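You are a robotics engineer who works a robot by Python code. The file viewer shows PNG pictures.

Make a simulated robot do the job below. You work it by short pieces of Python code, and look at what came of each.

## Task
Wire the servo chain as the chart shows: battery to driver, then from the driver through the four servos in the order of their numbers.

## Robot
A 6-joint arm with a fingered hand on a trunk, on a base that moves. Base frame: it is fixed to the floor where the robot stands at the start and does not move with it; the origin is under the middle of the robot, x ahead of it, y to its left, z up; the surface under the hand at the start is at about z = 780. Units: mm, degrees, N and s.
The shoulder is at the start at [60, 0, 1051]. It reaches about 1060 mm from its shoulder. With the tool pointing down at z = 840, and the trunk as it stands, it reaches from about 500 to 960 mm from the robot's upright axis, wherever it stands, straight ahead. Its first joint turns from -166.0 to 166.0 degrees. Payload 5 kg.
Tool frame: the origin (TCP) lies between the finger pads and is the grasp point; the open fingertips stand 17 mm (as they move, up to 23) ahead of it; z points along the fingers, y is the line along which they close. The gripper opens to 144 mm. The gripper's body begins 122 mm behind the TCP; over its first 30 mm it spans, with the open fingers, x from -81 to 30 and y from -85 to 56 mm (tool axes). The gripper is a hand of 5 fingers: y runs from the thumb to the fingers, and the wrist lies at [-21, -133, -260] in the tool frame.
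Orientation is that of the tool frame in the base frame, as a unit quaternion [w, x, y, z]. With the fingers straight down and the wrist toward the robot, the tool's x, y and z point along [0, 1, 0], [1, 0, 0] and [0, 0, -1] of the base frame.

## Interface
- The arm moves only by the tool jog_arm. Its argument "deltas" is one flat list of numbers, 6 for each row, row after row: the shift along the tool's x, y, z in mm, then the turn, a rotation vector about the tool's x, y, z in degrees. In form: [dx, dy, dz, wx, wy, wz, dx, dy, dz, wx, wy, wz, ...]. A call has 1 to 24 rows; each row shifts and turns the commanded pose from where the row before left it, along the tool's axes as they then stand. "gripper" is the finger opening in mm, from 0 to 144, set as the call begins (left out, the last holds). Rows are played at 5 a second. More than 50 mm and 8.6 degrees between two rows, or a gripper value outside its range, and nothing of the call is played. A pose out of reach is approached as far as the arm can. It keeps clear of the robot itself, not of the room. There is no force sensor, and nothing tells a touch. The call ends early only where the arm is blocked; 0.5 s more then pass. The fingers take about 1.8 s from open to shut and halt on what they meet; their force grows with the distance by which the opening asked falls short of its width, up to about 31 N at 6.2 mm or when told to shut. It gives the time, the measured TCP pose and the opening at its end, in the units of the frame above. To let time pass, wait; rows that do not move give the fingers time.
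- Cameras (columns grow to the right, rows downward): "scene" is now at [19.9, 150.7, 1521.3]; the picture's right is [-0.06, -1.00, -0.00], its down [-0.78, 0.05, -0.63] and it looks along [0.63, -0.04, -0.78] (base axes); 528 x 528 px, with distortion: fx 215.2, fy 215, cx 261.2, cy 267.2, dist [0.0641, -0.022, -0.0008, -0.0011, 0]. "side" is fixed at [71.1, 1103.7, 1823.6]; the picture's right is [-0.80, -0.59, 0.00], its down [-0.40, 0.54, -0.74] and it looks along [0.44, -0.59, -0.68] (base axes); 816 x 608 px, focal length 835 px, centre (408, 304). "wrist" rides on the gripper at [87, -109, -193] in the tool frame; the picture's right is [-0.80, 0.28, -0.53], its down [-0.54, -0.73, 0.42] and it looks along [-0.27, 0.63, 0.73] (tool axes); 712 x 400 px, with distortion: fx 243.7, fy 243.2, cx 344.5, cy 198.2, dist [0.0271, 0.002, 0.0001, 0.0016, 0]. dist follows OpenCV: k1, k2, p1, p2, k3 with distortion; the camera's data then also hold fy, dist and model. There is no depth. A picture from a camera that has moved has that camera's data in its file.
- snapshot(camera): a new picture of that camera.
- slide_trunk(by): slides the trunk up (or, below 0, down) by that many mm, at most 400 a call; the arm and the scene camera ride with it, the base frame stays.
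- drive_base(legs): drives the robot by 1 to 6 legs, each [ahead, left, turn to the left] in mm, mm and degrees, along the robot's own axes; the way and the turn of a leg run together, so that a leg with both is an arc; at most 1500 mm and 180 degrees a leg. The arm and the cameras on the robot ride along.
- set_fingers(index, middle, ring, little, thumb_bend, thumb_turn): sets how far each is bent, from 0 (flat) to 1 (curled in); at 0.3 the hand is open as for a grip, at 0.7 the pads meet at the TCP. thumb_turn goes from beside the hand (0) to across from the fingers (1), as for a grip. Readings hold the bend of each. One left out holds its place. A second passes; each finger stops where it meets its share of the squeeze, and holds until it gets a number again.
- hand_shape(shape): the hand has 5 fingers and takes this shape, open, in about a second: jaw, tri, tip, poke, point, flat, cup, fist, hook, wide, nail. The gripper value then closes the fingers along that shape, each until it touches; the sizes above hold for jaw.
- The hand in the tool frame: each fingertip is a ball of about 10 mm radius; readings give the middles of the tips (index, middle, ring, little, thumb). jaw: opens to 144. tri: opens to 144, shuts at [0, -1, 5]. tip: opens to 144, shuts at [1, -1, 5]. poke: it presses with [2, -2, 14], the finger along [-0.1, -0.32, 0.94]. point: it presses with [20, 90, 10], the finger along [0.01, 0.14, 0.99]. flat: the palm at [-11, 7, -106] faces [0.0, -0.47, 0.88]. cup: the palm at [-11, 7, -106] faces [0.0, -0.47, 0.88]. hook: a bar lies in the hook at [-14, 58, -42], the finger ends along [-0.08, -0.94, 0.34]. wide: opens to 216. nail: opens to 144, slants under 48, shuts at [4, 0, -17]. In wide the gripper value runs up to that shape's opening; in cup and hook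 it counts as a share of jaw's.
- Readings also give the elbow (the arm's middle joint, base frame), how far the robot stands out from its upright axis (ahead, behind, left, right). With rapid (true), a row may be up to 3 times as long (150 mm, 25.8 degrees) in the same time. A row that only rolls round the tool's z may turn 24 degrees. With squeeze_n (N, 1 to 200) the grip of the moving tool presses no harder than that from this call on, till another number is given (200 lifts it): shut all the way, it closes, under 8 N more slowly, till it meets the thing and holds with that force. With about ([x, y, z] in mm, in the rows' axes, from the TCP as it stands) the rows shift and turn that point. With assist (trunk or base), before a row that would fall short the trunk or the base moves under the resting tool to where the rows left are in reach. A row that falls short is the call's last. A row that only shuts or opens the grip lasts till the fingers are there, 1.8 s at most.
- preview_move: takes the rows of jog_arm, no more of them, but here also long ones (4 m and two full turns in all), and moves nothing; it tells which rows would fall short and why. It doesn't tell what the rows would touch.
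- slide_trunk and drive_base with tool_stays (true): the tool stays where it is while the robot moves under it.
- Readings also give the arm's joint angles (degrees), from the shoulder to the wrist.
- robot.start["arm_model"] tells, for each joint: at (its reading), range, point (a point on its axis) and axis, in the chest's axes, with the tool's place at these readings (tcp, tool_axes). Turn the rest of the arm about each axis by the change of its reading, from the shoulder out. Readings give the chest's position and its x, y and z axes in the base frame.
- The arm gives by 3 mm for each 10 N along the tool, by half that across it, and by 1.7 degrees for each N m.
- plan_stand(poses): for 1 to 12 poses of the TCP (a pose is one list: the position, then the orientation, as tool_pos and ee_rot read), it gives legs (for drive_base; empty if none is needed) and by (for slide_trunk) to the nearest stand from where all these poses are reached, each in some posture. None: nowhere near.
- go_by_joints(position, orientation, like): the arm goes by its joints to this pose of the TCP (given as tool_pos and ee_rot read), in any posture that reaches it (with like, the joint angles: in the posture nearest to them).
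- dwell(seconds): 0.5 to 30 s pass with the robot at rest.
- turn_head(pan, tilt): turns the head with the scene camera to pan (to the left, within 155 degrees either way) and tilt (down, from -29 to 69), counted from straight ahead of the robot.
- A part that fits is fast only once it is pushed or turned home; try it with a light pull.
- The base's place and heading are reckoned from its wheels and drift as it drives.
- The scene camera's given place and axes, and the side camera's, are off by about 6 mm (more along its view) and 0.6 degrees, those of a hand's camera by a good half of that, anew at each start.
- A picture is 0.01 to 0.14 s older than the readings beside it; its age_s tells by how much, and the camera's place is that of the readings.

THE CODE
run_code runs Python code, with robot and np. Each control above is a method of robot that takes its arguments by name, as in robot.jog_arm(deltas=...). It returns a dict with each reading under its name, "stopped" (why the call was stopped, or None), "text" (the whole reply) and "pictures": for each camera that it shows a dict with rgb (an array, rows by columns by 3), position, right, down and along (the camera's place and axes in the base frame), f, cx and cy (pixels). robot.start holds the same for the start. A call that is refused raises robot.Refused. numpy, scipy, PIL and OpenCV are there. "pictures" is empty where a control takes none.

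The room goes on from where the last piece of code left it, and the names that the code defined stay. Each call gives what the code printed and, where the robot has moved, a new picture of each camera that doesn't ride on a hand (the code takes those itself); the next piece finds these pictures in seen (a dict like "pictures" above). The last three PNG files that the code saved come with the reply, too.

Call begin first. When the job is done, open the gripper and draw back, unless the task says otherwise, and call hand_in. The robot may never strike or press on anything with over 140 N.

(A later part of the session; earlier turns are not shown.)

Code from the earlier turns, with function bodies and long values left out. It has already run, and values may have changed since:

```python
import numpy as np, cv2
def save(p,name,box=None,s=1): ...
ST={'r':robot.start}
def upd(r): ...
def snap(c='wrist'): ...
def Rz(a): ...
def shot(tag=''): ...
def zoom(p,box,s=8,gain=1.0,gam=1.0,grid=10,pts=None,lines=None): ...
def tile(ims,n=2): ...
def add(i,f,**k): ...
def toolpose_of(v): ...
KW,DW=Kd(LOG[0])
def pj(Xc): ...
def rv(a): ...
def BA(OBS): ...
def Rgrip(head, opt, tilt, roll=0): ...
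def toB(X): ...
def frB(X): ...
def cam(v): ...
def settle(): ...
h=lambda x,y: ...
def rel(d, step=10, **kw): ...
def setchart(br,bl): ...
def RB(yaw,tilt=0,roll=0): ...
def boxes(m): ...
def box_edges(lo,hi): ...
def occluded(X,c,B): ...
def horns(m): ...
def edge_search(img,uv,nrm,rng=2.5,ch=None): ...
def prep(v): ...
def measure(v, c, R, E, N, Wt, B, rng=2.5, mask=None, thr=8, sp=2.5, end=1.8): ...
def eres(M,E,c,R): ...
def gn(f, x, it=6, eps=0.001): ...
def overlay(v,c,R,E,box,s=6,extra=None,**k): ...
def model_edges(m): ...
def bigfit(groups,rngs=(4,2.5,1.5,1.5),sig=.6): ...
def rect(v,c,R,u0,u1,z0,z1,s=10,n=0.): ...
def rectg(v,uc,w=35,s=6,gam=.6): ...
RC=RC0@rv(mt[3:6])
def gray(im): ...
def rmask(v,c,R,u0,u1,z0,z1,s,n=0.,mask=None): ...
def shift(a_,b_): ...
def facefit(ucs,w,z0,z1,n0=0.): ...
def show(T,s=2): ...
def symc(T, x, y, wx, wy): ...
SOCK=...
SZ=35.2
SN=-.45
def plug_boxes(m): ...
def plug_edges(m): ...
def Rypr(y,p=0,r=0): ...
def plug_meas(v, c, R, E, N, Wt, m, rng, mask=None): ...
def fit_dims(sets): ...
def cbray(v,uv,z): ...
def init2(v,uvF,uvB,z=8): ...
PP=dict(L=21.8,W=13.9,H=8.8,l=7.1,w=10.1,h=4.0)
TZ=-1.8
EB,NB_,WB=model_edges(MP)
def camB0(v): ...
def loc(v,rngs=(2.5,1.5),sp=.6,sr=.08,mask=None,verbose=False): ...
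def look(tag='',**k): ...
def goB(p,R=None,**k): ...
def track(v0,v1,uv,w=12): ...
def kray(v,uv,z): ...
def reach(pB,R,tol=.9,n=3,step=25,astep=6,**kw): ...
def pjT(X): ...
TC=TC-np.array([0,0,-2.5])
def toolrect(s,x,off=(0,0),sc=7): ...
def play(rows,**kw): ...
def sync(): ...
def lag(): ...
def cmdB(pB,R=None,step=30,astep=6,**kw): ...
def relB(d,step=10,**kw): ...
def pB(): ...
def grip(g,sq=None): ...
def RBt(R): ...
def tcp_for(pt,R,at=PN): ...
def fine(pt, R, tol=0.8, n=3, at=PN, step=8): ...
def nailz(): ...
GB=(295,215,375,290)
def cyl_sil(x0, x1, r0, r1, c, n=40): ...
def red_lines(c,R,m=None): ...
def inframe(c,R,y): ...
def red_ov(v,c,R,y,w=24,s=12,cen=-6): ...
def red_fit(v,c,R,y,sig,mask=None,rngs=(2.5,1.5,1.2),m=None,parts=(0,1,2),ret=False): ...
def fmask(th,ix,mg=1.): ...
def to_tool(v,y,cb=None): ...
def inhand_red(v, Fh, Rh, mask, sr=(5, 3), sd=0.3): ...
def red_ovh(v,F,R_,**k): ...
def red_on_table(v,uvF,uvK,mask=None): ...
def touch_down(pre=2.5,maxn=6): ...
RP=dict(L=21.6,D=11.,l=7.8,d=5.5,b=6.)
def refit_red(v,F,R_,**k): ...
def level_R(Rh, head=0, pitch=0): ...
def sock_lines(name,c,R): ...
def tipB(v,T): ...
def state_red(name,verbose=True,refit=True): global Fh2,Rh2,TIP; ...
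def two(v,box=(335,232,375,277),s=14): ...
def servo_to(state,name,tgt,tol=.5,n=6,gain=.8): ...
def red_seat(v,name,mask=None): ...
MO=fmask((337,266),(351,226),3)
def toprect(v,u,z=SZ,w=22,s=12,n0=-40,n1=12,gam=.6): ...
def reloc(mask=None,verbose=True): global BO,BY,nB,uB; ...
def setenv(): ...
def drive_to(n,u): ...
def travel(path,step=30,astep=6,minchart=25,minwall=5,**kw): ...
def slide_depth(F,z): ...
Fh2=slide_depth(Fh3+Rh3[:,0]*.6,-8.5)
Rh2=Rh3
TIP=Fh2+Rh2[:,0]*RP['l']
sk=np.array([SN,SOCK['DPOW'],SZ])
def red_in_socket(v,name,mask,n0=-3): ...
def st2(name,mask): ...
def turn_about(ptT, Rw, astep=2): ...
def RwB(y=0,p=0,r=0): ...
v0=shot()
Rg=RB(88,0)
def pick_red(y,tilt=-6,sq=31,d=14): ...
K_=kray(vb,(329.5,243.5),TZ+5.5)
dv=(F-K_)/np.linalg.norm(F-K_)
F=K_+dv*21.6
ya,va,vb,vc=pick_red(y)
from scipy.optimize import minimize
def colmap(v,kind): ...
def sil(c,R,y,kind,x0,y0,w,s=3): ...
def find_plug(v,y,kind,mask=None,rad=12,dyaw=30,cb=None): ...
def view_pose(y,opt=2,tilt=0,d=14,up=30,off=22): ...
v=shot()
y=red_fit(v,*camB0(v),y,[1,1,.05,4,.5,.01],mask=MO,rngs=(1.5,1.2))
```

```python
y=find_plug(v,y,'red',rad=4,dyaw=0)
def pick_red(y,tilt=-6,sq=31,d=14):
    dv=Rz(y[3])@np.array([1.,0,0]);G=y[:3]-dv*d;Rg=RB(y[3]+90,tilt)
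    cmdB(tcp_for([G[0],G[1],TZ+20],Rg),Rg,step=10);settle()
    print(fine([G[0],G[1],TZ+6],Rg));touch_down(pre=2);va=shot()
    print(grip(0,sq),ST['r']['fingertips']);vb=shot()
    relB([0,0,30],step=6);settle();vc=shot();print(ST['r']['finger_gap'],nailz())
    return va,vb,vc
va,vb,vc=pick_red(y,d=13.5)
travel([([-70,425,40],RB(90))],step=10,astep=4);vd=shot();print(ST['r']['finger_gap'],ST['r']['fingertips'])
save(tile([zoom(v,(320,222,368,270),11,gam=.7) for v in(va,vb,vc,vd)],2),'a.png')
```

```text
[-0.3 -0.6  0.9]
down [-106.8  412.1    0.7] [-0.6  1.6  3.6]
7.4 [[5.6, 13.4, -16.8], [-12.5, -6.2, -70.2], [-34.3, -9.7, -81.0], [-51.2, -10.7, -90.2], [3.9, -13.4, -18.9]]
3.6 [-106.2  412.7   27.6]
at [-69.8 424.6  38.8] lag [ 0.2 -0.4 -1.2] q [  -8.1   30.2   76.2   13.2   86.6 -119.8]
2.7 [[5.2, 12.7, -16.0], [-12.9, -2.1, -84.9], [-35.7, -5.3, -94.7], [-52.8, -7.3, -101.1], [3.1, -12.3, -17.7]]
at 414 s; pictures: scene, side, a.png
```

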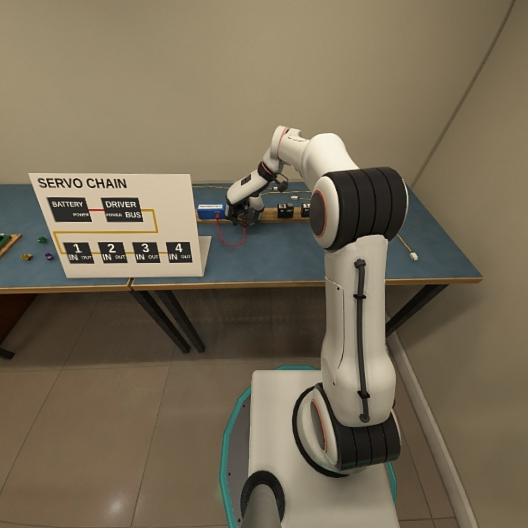

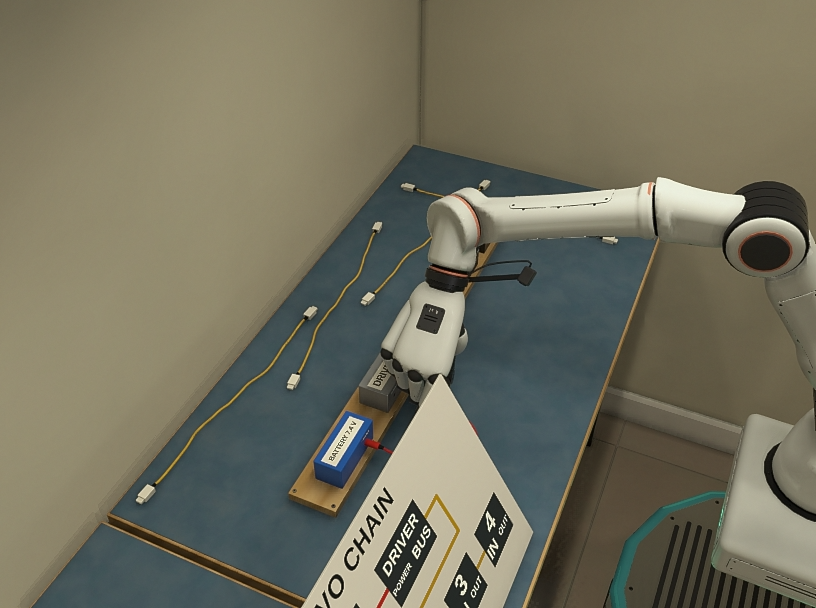

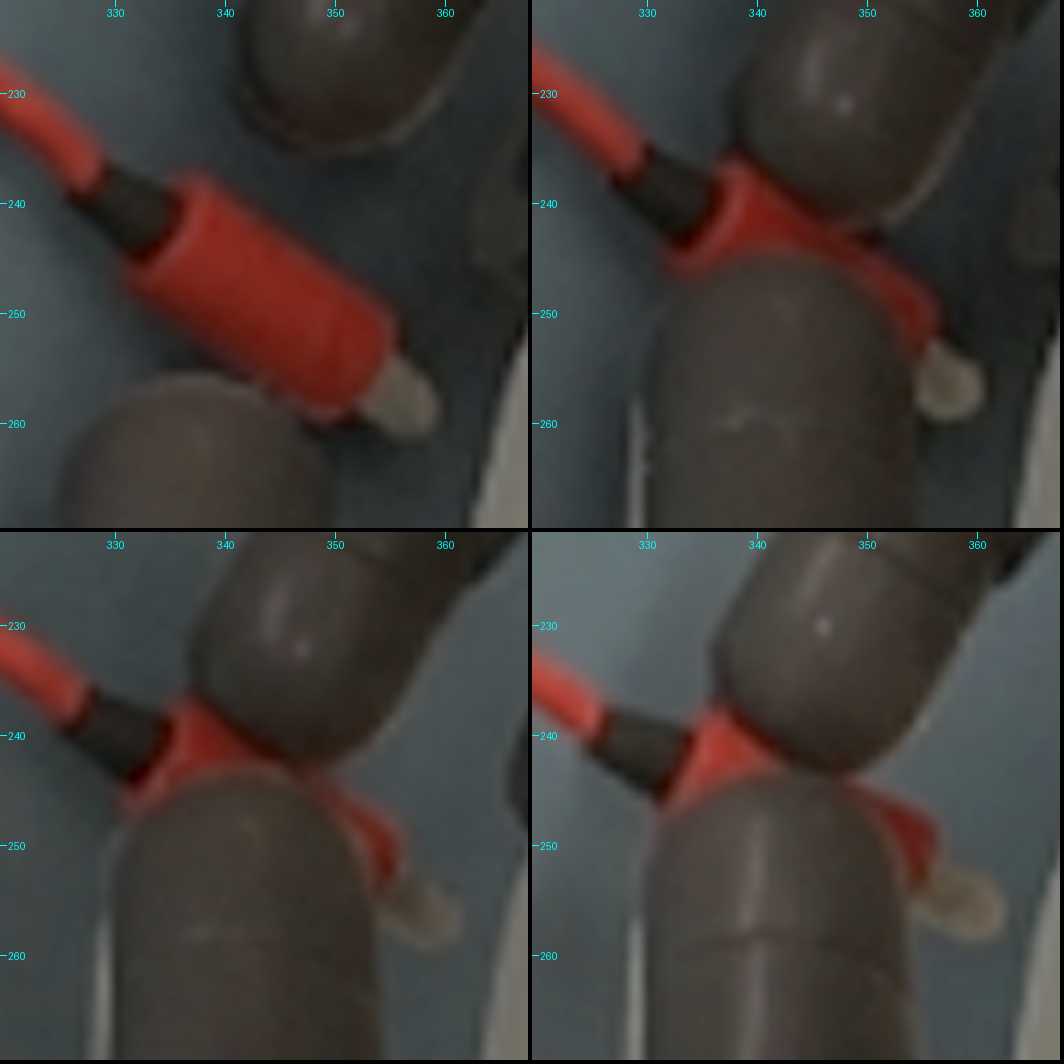

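```python
RP=dict(L=21.8,D=11.,l=8.8,d=5.5,b=6.3)
def red_parts(m=None):
    m=m or RP;r=m['d']/2;a_=np.linspace(0,2*np.pi,28,endpoint=False)
    def ring(L): return np.vstack([np.c_[a_*0+x,r_*np.cos(a_),r_*np.sin(a_)] for x,r_ in L])
    return [ring([(-m['L'],m['D']/2),(0,m['D']/2)]),ring([(0,r)]+[(m['l']-r+r*np.sin(t),r*np.cos(t)) for t in np.linspace(0,1.5,7)]),ring([(-m['L']-m['b'],2.3),(-m['L'],3.3)])]
def red_lines(c,R,m=None):
    L=[]
    for X in red_parts(m):
        hh=cv2.convexHull(pj((X-c)@R).astype(np.float32))[:,0];L.append(np.r_[hh,hh[:1]])
    return L
def red_fit(v,c,R,y,sig,mask=None,rngs=(2.5,1.5,1.2),m=None,parts=(0,1,2),prior=None):
    y0=np.array(y if prior is None else prior,float);y=np.array(y,float);sig=np.array(sig,float);G_=red_parts(m)
    for rng in rngs:
        cp_,Rp_=inframe(c,R,y);H_=[];PX=[]
        for X in G_:
            uv=pj((X-cp_)@Rp_).astype(np.float32);i=cv2.convexHull(uv,returnPoints=False)[:,0];H_.append(uv[i]);PX.append(X[i])
        Xs=[];Ns=[]
        for k in parts:
            uv=H_[k];X=PX[k];L=np.r_[0,np.cumsum(np.linalg.norm(np.roll(uv,-1,0)-uv,axis=1))]
            for s_ in np.arange(0,L[-1],.7):
                j=np.searchsorted(L,s_,'right')-1;t=(s_-L[j])/(L[j+1]-L[j]);j2=(j+1)%len(uv);q=uv[j]*(1-t)+uv[j2]*t;P_=X[j]*(1-t)+X[j2]*t
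                if any(cv2.pointPolygonTest(H_[o],(float(q[0]),float(q[1])),True)>-1 for o in range(3) if o!=k):continue
                if mask is not None and mask[int(round(q[1])),int(round(q[0]))]:continue
                tg=uv[j2]-uv[j];tg/=np.linalg.norm(tg);Xs.append(P_);Ns.append([-tg[1],tg[0]])
        Xs=np.array(Xs);Ns=np.array(Ns);uv=pj((Xs-cp_)@Rp_);off,g=edge_search(prep(v),uv,Ns,rng);ok=g>7;tgt=(uv+Ns*off[:,None])[ok];Xs=Xs[ok];Ns=Ns[ok]
        def f(y):
            cp_,Rp_=inframe(c,R,y);r=((pj((Xs-cp_)@Rp_)-tgt)*Ns).sum(1)/.45
            return np.r_[(y-y0)/sig,r],np.r_[np.zeros(6,bool),np.ones(len(r),bool)]
        y,cov=gn(f,y)
    return y
# tool frame flipped to (forward=-x, left=+y, up=-z) for option 2
FL2=np.diag([-1.,1,-1]);FL1=np.diag([1.,-1,-1])
def camF(FL): return FL.T@TC,FL.T@RC
mk=fmask((341.7,255),(345.8,233))
ya=red_fit(va,*camB0(va),y,[3,3,.05,8,.5,.01],mask=MO);print(ya,to_tool(va,ya))
yh=red_fit(vd,*camF(FL2),[12,1.5,10,0,-10,0],[3,3,.3,3,10,.01],mask=mk);print(yh)
yh2=red_fit(vd,*camF(FL2),[12,1.5,10,0,-10,0],[3,3,.3,.3,10,.01],mask=mk);print(yh2)
save(tile([red_ov(va,*camB0(va),ya),red_ov(vd,*camF(FL2),yh),red_ov(vd,*camF(FL2),yh2)],3),'a.png')
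```

```text
[-94.2 403.6   3.7 -35.6  -0.5  -0. ] (array([-10.9,  -0.5,  -8. ]), array([[-1. , -0. , -0.1],
       [-0. ,  1. ,  0. ],
       [ 0.1,  0. , -1. ]]))
[ 11.3   1.1  10.1  -1.3 -13.8   0. ]
[ 11.3   1.1  10.1  -0.1 -11.8   0. ]
at 414 s; pictures: a.png
```

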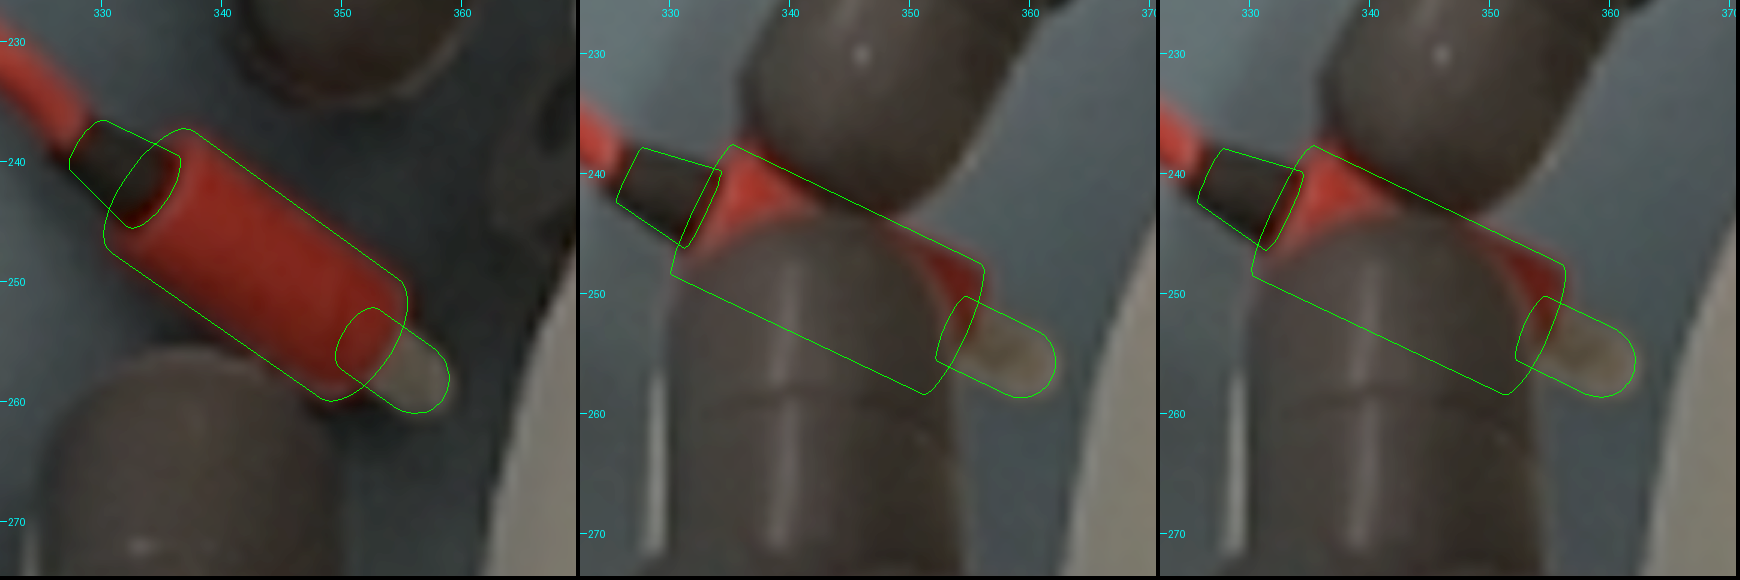

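```python
def hand_pose(yh,FL): return FL@yh[:3],FL@Rypr(*yh[3:])
def state_red(name,verbose=True,refit=True):
    global yh,Fh2,Rh2,TIP
    v=look(name,mask=mk)
    if refit:
        yh=red_fit(v,*camF(FL2),yh,[2,2,.5,2,4,.01],mask=mk,rngs=(2,1.3),prior=yh0)
    Fh2,Rh2=hand_pose(yh,FL2)
    TIP=Fh2+Rh2[:,0]*RP['l'];e=tipB(v,TIP)-[SN,SOCK[name],SZ];ax=v['tb'][1]@Rh2[:,0]
    v['ov']=sock_lines(name,*v['cb'])+red_lines(Rh2.T@(TC-Fh2),Rh2.T@RC)
    if verbose:print(v['id'],'tip-socket',np.round(e,2).tolist(),'yaw %.1f pitch-up %.1f'%(np.degrees(np.arctan2(ax[1],ax[0])),np.degrees(np.arcsin(ax[2]))),'yh',yh[:5],'lag',lag(),'gap',ST['r']['finger_gap'])
    return v,e
yh0=yh.copy();Fh2,Rh2=hand_pose(yh,FL2);TIP=Fh2+Rh2[:,0]*RP['l']
Ri=RwB(0,0,12)@level_R(Rh2,0,-8)
travel([(tcp_for(sk+[-25,0,3],Ri,TIP),Ri),(tcp_for(sk+[-9,0,0],Ri,TIP),Ri)],step=8,astep=3)
v,e=state_red('DPOW');vs=[v]
v,e=servo_to(state_red,'DPOW',[-2,0,0]);vs.append(v)
for d in([2,0,.3],[2,0,.3]):
    relB(d,step=1);v,e=state_red('DPOW',refit=False);vs.append(v)
save(tile([two(v,(322,228,370,270),7) for v in vs]),'a.png')
```

```text
at [-31.3 434.5  25. ] lag [-0.9  2.3 -0. ] q [  -4.    44.2   60.8   18.1  100.6 -128.1]
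129 tip-socket [-10.64, 1.59, -0.22] yaw 0.3 pitch-up 8.3 yh [ 10.8   1.1  10.5   0.6 -14.1] lag [-0.9  2.3 -0. ] gap 2.4
130 tip-socket [-10.64, 1.6, -0.27] yaw 0.3 pitch-up 8.3 yh [ 10.8   1.1  10.5   0.6 -14.1] lag [-0.9  2.3 -0. ] gap 2.4
131 tip-socket [-2.06, 0.14, -0.81] yaw 0.2 pitch-up 8.4 yh [ 10.8   1.1  10.5   0.6 -14.1] lag [-0.7  2.7 -1.3] gap 2.4
132 tip-socket [-1.24, -0.21, 0.16] yaw 0.2 pitch-up 8.3 yh [ 10.8   1.1  10.5   0.6 -14.1] lag [ 0.1  1.2 -1.1] gap 2.3
133 tip-socket [0.06, 0.03, 0.29] yaw 0.1 pitch-up 8.4 yh [ 10.8   1.1  10.5   0.6 -14.1] lag [-0.   3.2 -0.8] gap 1.6
134 tip-socket [1.48, -0.46, 0.52] yaw -0.1 pitch-up 8.4 yh [ 10.8   1.1  10.5   0.6 -14.1] lag [-1.4  2.2 -1.8] gap 1.3
at 424 s; pictures: scene, side, a.png
```

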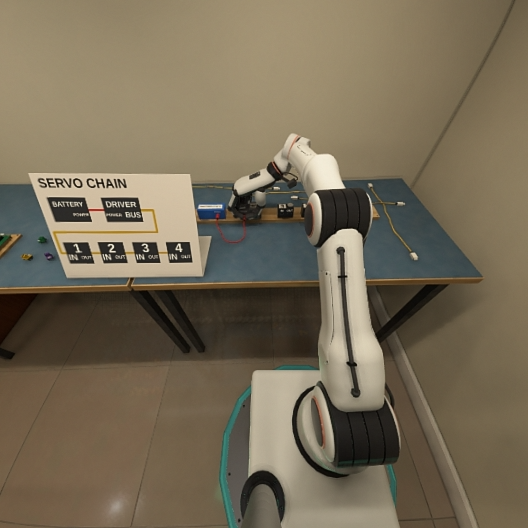

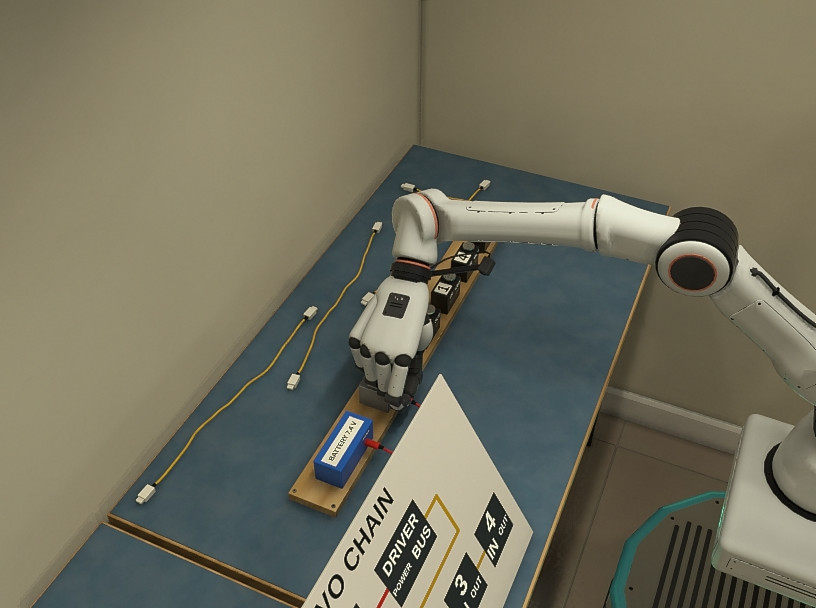

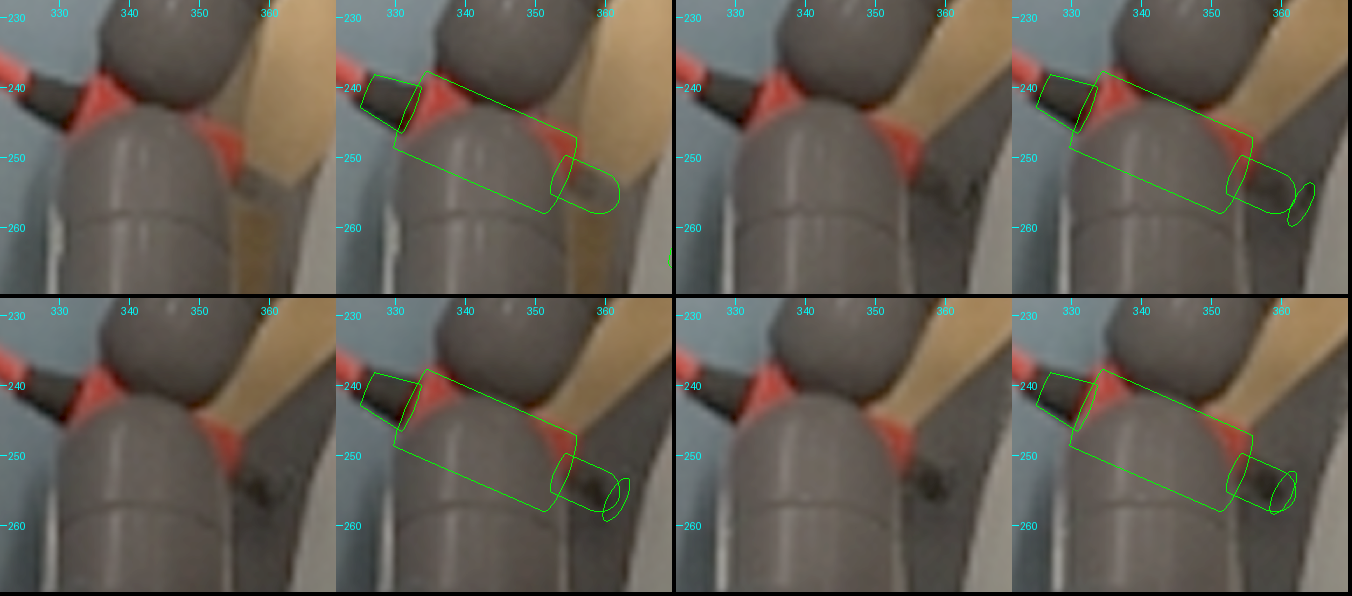

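```python
vref=v;vs=[]
def slip(v,vref,pts=((331,241,5),(342,252,8),(345,236,8))):
    o=[]
    for u_,v_,w in pts:
        try:o.append(np.round(track(vref,v,(u_,v_),w)-(u_,v_),1).tolist())
        except Exception as ex:o.append(None)
    return o
for d in([2,0,.3],[2,0,1.2],[2,0,1.2],[2,0,0]):
    relB(d,step=1);v,e=state_red('DPOW',refit=False);vs.append(v);s_=slip(v,vref);print('  slip',s_)
    if s_[0] is None or np.linalg.norm(s_[0])>2.5:break
save(tile([two(v,(322,228,370,270),7) for v in vs]),'a.png')
```

```text
135 tip-socket [2.93, -0.4, 1.38] yaw -0.6 pitch-up 8.5 yh [ 10.8   1.1  10.5   0.6 -14.1] lag [-0.8  1.6 -1.3] gap 1.6
  slip [[-0.5, -0.3], [-0.7, -0.2], [-0.1, -0.0]]
136 tip-socket [4.12, 0.1, 0.95] yaw -0.8 pitch-up 8.7 yh [ 10.8   1.1  10.5   0.6 -14.1] lag [-2.4  1.5 -2. ] gap 1.7
  slip [[-0.8, -0.5], [-1.1, -0.2], [-0.1, -0.0]]
137 tip-socket [4.75, 0.3, 1.1] yaw -0.9 pitch-up 8.6 yh [ 10.8   1.1  10.5   0.6 -14.1] lag [-3.8  1.7 -2.9] gap 1.7
  slip [[-0.9, -0.9], [-1.5, -0.3], [0.1, -0.0]]
138 tip-socket [7.3, 0.63, 2.72] yaw -1.4 pitch-up 8.7 yh [ 10.8   1.1  10.5   0.6 -14.1] lag [-2.6  2.9 -2. ] gap 2.0
  slip [[-3.1, -2.2], [-4.4, -1.1], [-0.1, -0.1]]
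at 429 s; pictures: scene, side, a.png
```

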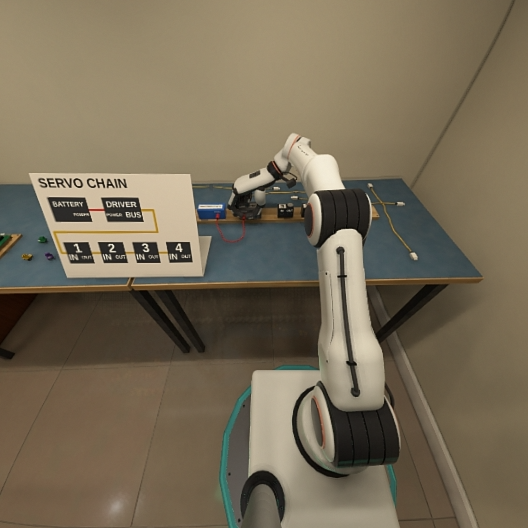

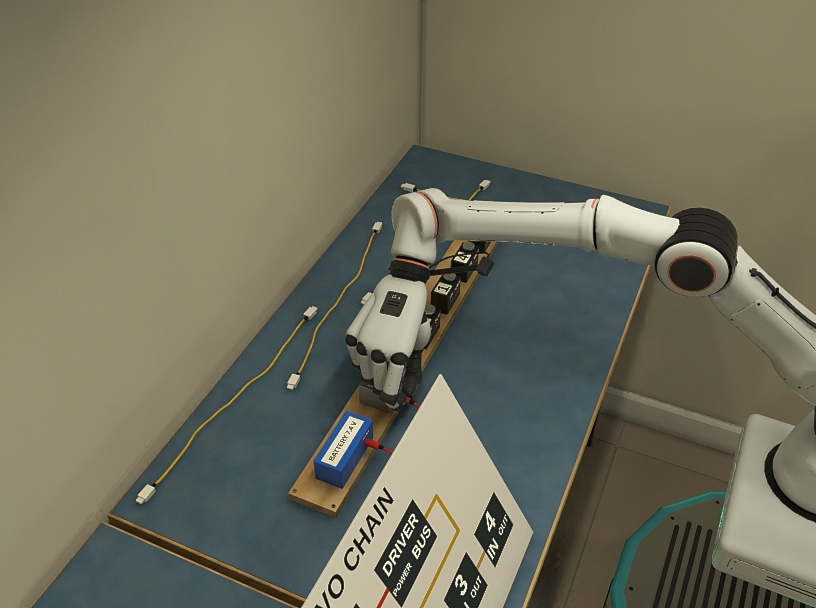

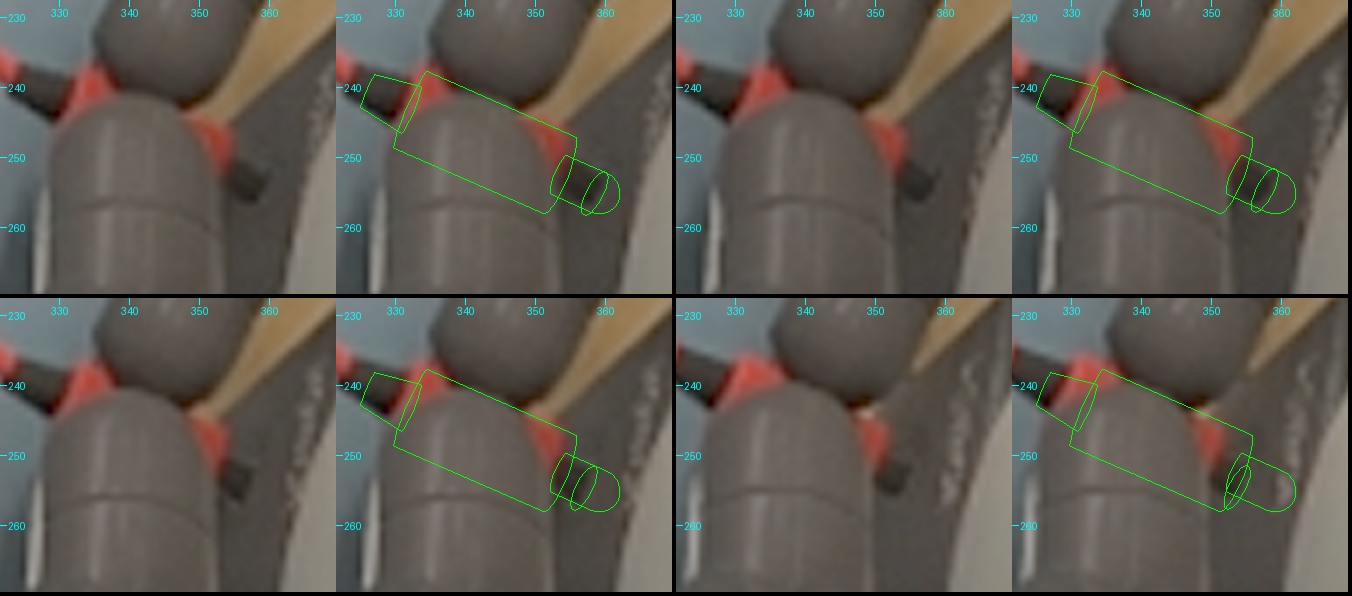

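```python
vs=[]
def st3():
    v,e=state_red('DPOW',refit=False);vs.append(v);print('  slip',slip(v,vref));return v
relB([-2,0,0],step=1)
turn_about(TIP+np.array([4,0,0]),RwB(-6,0),astep=1.5);st3()
turn_about(np.array([4,1,-7.]),RwB(0,-5),astep=1.5);st3()
for d in([2,0,0],[2,0,0]):
    relB(d,step=1);st3()
save(tile([two(v,(322,228,370,270),7) for v in vs]),'a.png')
```

```text
139 tip-socket [7.5, 0.26, 2.43] yaw -5.8 pitch-up 8.1 yh [ 10.8   1.1  10.5   0.6 -14.1] lag [-0.8  1.8 -3.2] gap 1.6
  slip [[-2.9, -1.7], [-3.4, -0.2], [0.2, 0.4]]
140 tip-socket [7.28, 0.31, 3.61] yaw -5.7 pitch-up 13.2 yh [ 10.8   1.1  10.5   0.6 -14.1] lag [-2.8  1.1 -3.8] gap 1.4
  slip [[-2.6, -1.9], [-2.8, -0.1], [-0.1, 0.0]]
141 tip-socket [7.44, 0.31, 3.5] yaw -5.7 pitch-up 13.2 yh [ 10.8   1.1  10.5   0.6 -14.1] lag [-4.5  1.1 -3.9] gap 1.4
  slip [[-2.8, -2.0], [-2.9, -0.1], [-0.1, -0.0]]
142 tip-socket [8.07, 0.55, 3.6] yaw -5.7 pitch-up 13.2 yh [ 10.8   1.1  10.5   0.6 -14.1] lag [-5.9  1.  -3.5] gap 1.4
  slip [[-3.2, -2.3], [-3.4, -0.0], [-0.3, -0.1]]
at 435 s; pictures: scene, side, a.png
```

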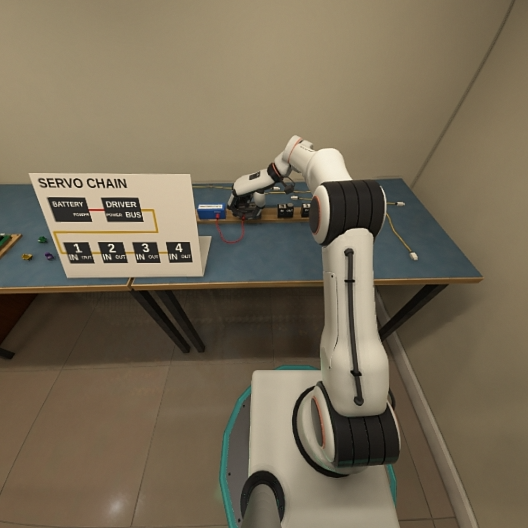

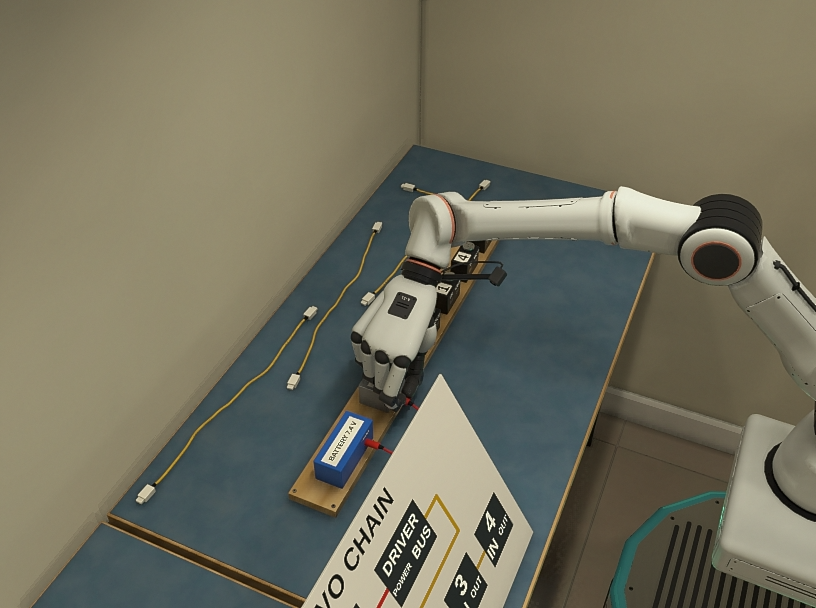

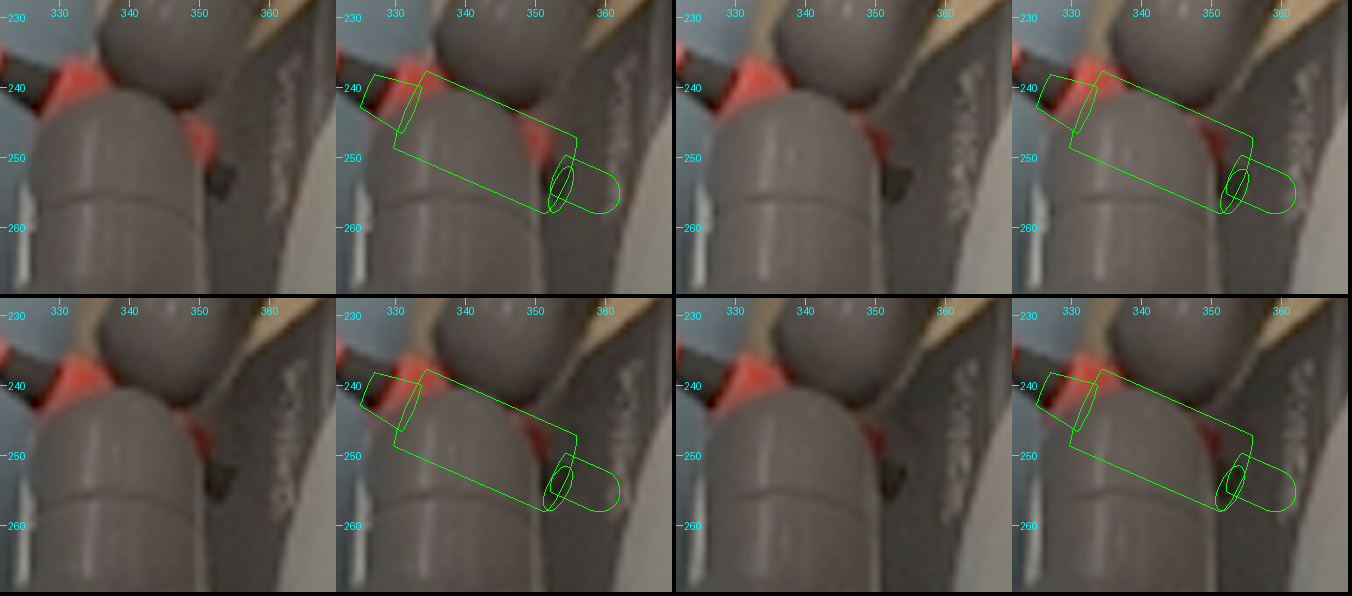

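```python
relB([-4,0,-2],step=1);v=st3()
def rayT(uv):
    n=cv2.undistortPointsIter(np.array([[uv]],float),KW,DW,None,None,(3,50,1e-9))[0,0];return RC@np.r_[n,1]
def onT(uv,ax,val): d=rayT(uv);return TC+d*(val-TC[ax])/d[ax]
print('thumb disc',onT((325.5,293),1,-50),onT((325.5,293),2,-28))
print('thumb tip',onT((339.5,261.5),2,-18),'index tip',onT((347.5,230),2,-16.2))
print('mid DIP disc',onT((369,236),1,4),onT((369,236),2,-43))
save(overlay(v,*v['cb'],EB,(290,150,440,350),6,gam=.55),'a.png');save(zoom(snap('side'),(350,330,450,440),9,gam=.6),'b.png')
```

```text
143 tip-socket [7.78, -0.24, 4.13] yaw -5.8 pitch-up 13.3 yh [ 10.8   1.1  10.5   0.6 -14.1] lag [-0.7  1.   0.4] gap 1.2
  slip [[-3.2, -2.2], [-3.3, -0.2], [-0.2, -0.1]]
thumb disc [ 10.7 -50.  -27.2] [ 11.1 -50.3 -28. ]
thumb tip [  3.5 -17.9 -18. ] index tip [  4.9  15.1 -16.2]
mid DIP disc [ -3.9   4.  -41.9] [ -3.3   3.2 -43. ]
at 437 s; pictures: scene, side, a.png, b.png
```

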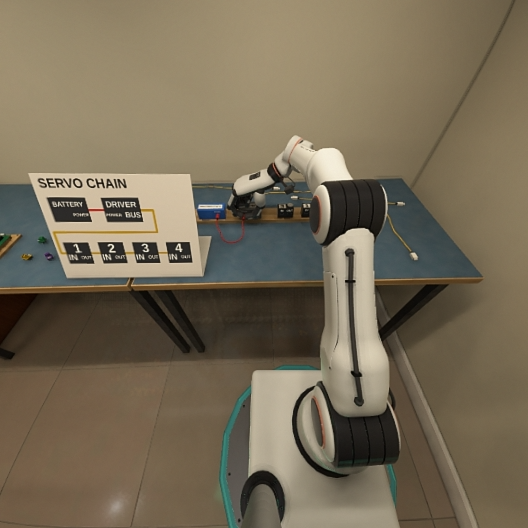

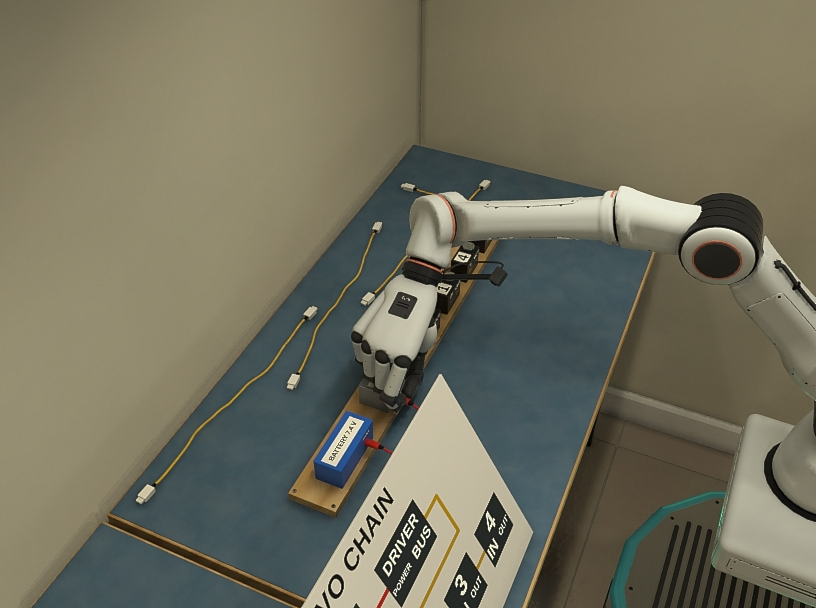

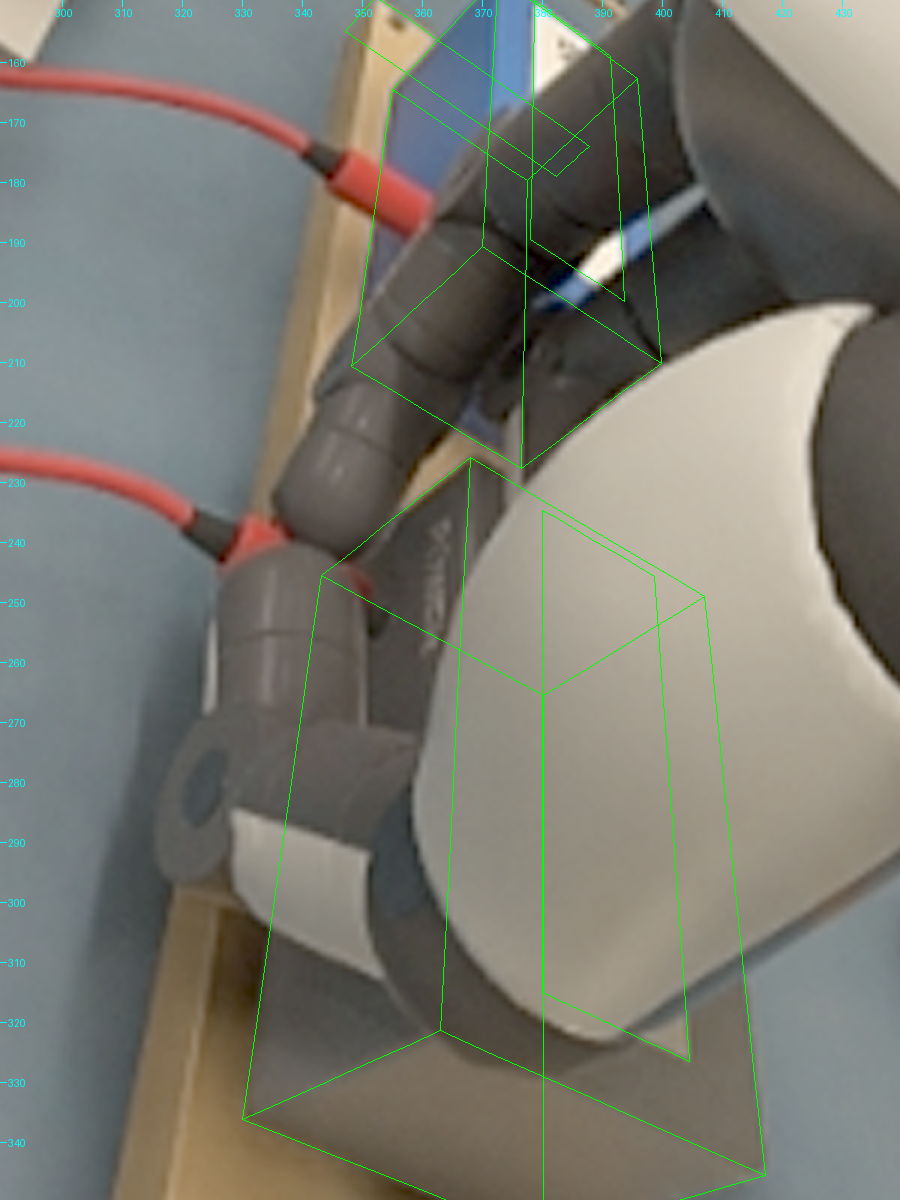

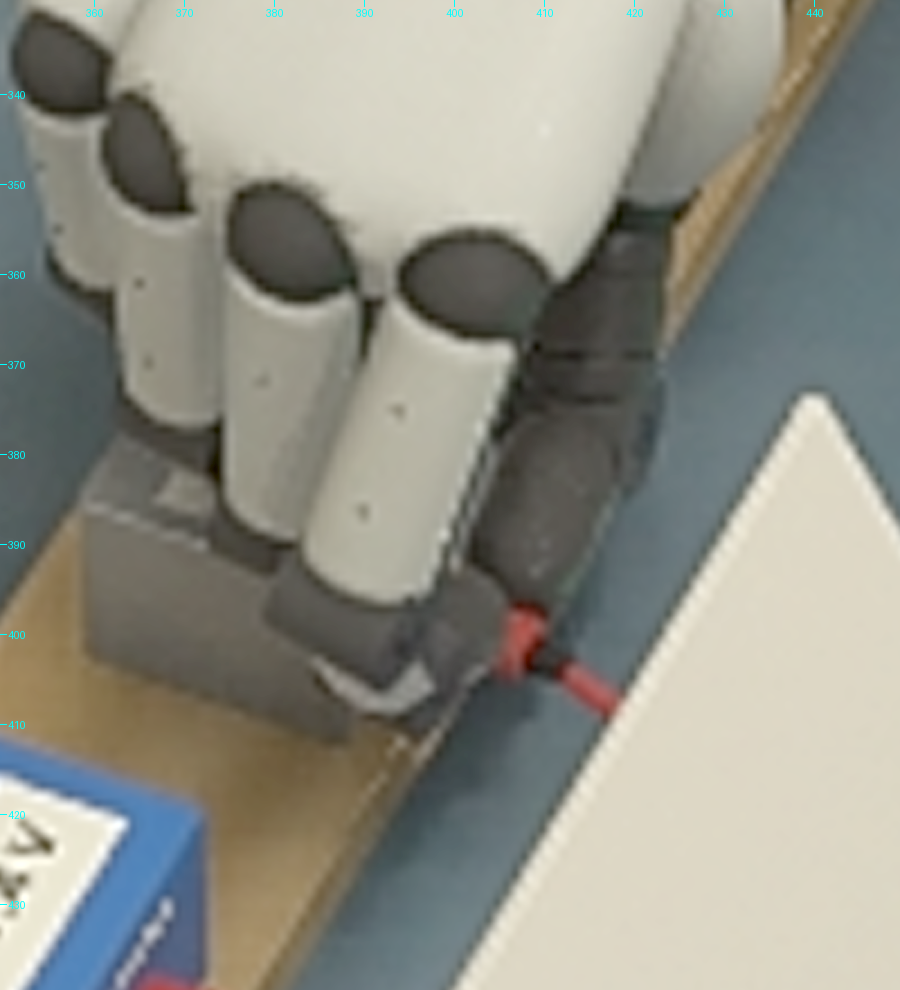

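```python
relB([-14,0,-2],step=2)
Rg=RB(70,0)
travel([(tcp_for([-95,420,32],Rg),Rg),(tcp_for([-100,415,8],Rg),Rg)],step=10)
relB([0,0,-5],step=2);settle();print(nailz(),lag());grip(26);relB([0,0,28],step=8)
y=np.array([-93,408,3.7,-33,0,0.])
travel([view_pose(y,2,-6)]);v=shot();y=find_plug(v,y,'red');print(y)
y=red_fit(v,*camB0(v),y,[1,1,.05,4,.5,.01],mask=MO,rngs=(1.5,1.2));print(y);im0=red_ov(v,*camB0(v),y,w=24,s=11)
va,vb,vc=pick_red(y,d=17.5,sq=25)
save(tile([im0]+[zoom(v,(320,222,368,270),11,gam=.7) for v in(va,vb,vc)],2),'a.png')
```

```text
at [-95.5 414.1   3.4] lag [ 0.8 -0.1  1.4] q [  -7.8   20.3   96.    24.8   63.  -103. ]
[-99.3 415.6   4.5] [0.7 0.6 1.5]
at [-82.1 402.   20.3] lag [ 0.4  0.2 -2.4] q [ -9.7  13.6 102.2  25.2  47.5 -87.2]
[-95.3 401.3   3.7 -33.2   0.    0. ]
[-96.  401.9   3.7 -33.   -0.2  -0. ]
[ 0.2 -0.3  1. ]
down [-110.   411.2    0.3] [0.5 0.1 3.2]
7.5 [[5.0, 13.4, -17.1], [-12.6, -5.2, -68.5], [-35.4, -9.1, -81.4], [-50.5, -11.6, -90.5], [3.3, -13.5, -17.4]]
2.9 [-111.9  411.7   26.2]
at 462 s; pictures: scene, side, a.png
```

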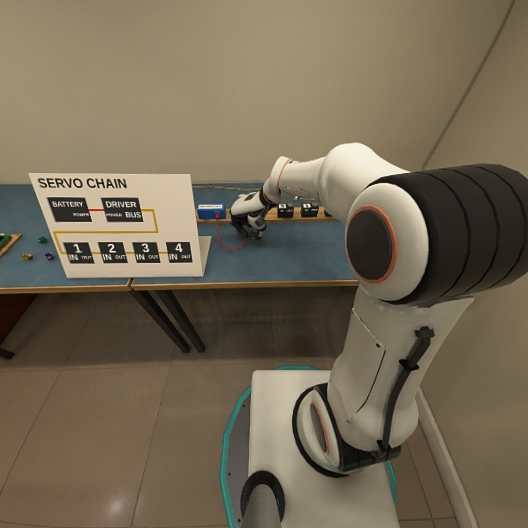

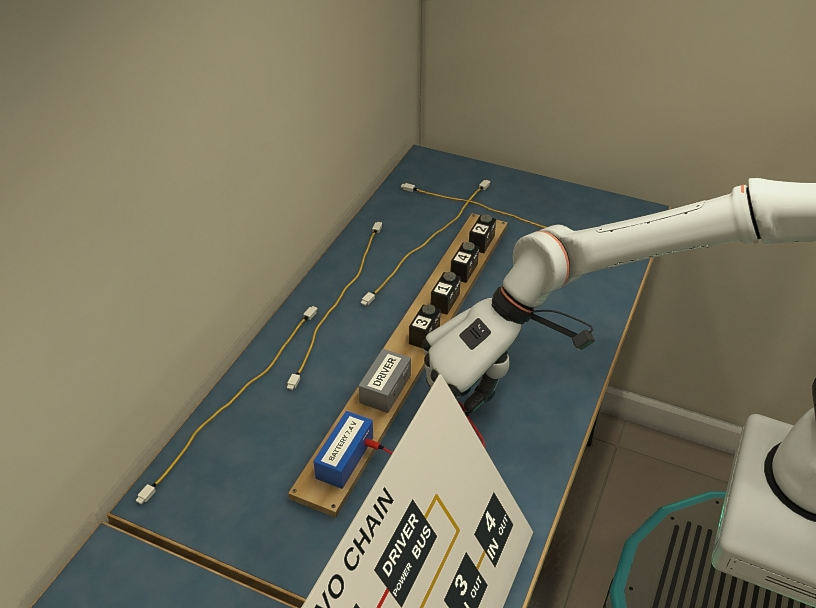

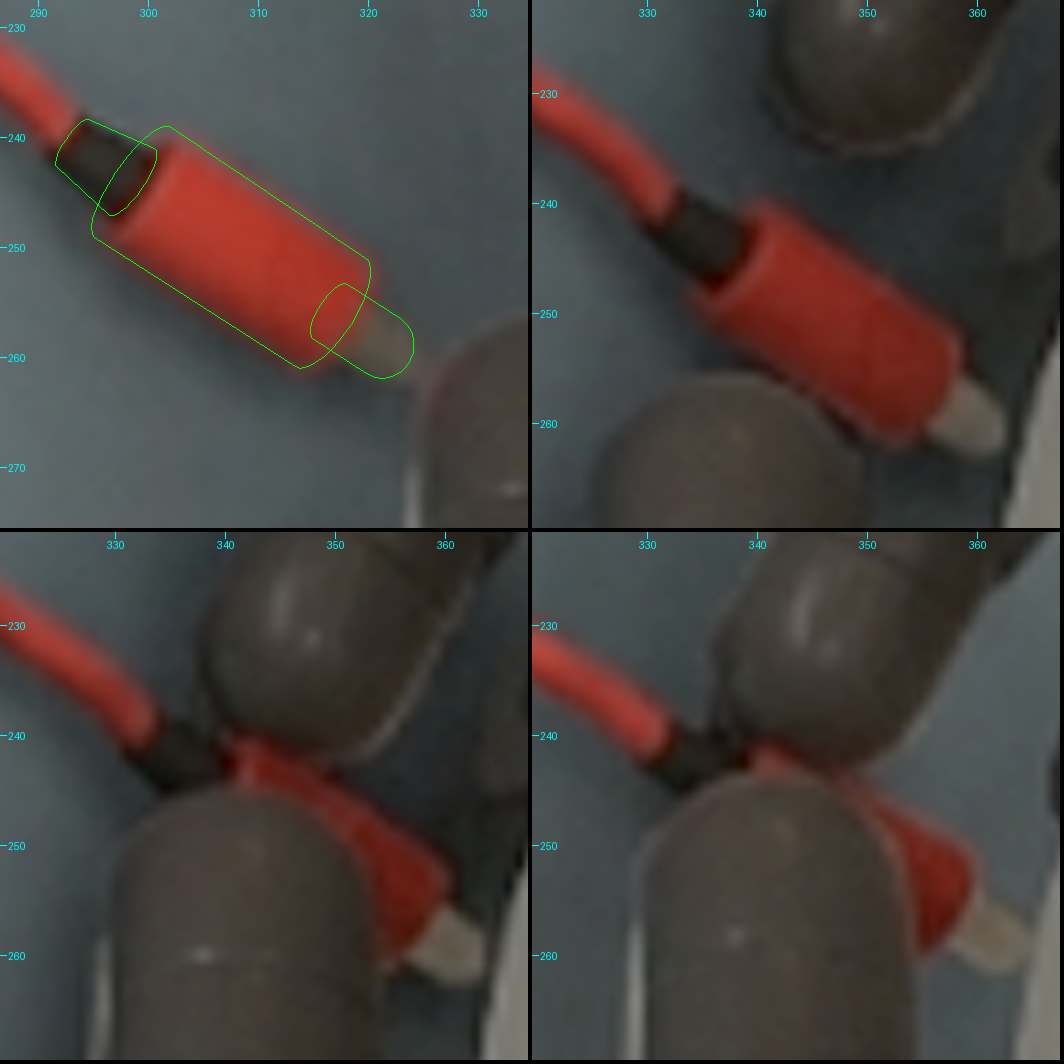

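```python
travel([([-60,428,36],RB(90))],step=15,astep=6);vd=shot()
mk=fmask((341.3,254.8),(346,233))
yh=red_fit(vd,*camF(FL2),[16,1.5,8,0,-4,0],[3,3,.3,3,10,.01],mask=mk);print(yh,ST['r']['finger_gap']);yh0=yh.copy()
Fh2,Rh2=hand_pose(yh,FL2);TIP=Fh2+Rh2[:,0]*RP['l']
Ri=RwB(0,0,8)@level_R(Rh2,-2,-2)
travel([(tcp_for(sk+[-7,0,0],Ri,TIP),Ri)],step=8,astep=3)
v,e=servo_to(state_red,'DPOW',[-2,0,0],tol=.6);vs=[v];vref=v
for d in([2,0,0],[2,0,0],[2,0,0],[2,0,.3],[2,0,.3]):
    relB(np.array(d)-[0,.5*e[1],0],step=1);v,e=state_red('DPOW',refit=False);vs.append(v);s_=slip(v,vref,((335,243,5),(342,252,8),(345,236,8)));print('  slip',s_)
    if s_[0] is None or np.linalg.norm(s_[0])>2:break
save(tile([two(v,(325,228,373,270),7) for v in vs]),'a.png')
```

```text
at [-61.5 425.9  35.1] lag [-1.5 -2.1 -0.9] q [  -7.9   31.5   75.    14.    86.1 -119.7]
[16.2  1.6  8.1 -0.6 -7.5 -0. ] 2.5
at [-36.2 428.6  27.2] lag [-3.1 -3.  -1.2] q [  -4.8   40.7   64.4   17.1   95.8 -123. ]
149 tip-socket [-9.7, -2.79, -0.24] yaw -2.5 pitch-up 2.1 yh [16.2  1.6  8.1 -0.6 -7.5] lag [-3.1 -3.  -1.2] gap 2.6
150 tip-socket [-1.79, 0.54, -0.06] yaw -2.5 pitch-up 2.0 yh [16.2  1.6  8.1 -0.6 -7.5] lag [-2.7 -2.  -0.1] gap 2.6
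151 tip-socket [0.94, 0.28, -0.69] yaw -2.5 pitch-up 2.0 yh [16.2  1.6  8.1 -0.6 -7.5] lag [-1.8 -2.7 -2.1] gap 3.1
  slip [[-0.2, 0.0], [-0.1, -0.1], [0.1, -0.0]]
152 tip-socket [2.86, 1.01, -0.28] yaw -2.5 pitch-up 2.1 yh [16.2  1.6  8.1 -0.6 -7.5] lag [-1.5 -0.9 -0.6] gap 1.6
  slip [[-0.7, -0.3], [-0.6, -0.3], [-0.5, -0.0]]
153 tip-socket [4.06, 1.72, -1.16] yaw -2.5 pitch-up 2.1 yh [16.2  1.6  8.1 -0.6 -7.5] lag [-2.2 -0.5 -1. ] gap 2.3
  slip [[-0.7, -0.5], [-0.8, -0.3], [-0.0, 0.0]]
154 tip-socket [4.75, 1.36, -0.85] yaw -2.4 pitch-up 2.0 yh [16.2  1.6  8.1 -0.6 -7.5] lag [-3.7 -0.5 -1.7] gap 2.3
  slip [[-0.8, -0.5], [-0.7, -0.4], [-0.1, -0.0]]
155 tip-socket [7.61, 0.28, -0.72] yaw -2.4 pitch-up 2.0 yh [16.2  1.6  8.1 -0.6 -7.5] lag [-2.2  0.4 -1.2] gap 1.7
  slip [[-1.0, -0.6], [-0.7, -0.6], [-0.2, -0.2]]
at 475 s; pictures: scene, side, a.png
```

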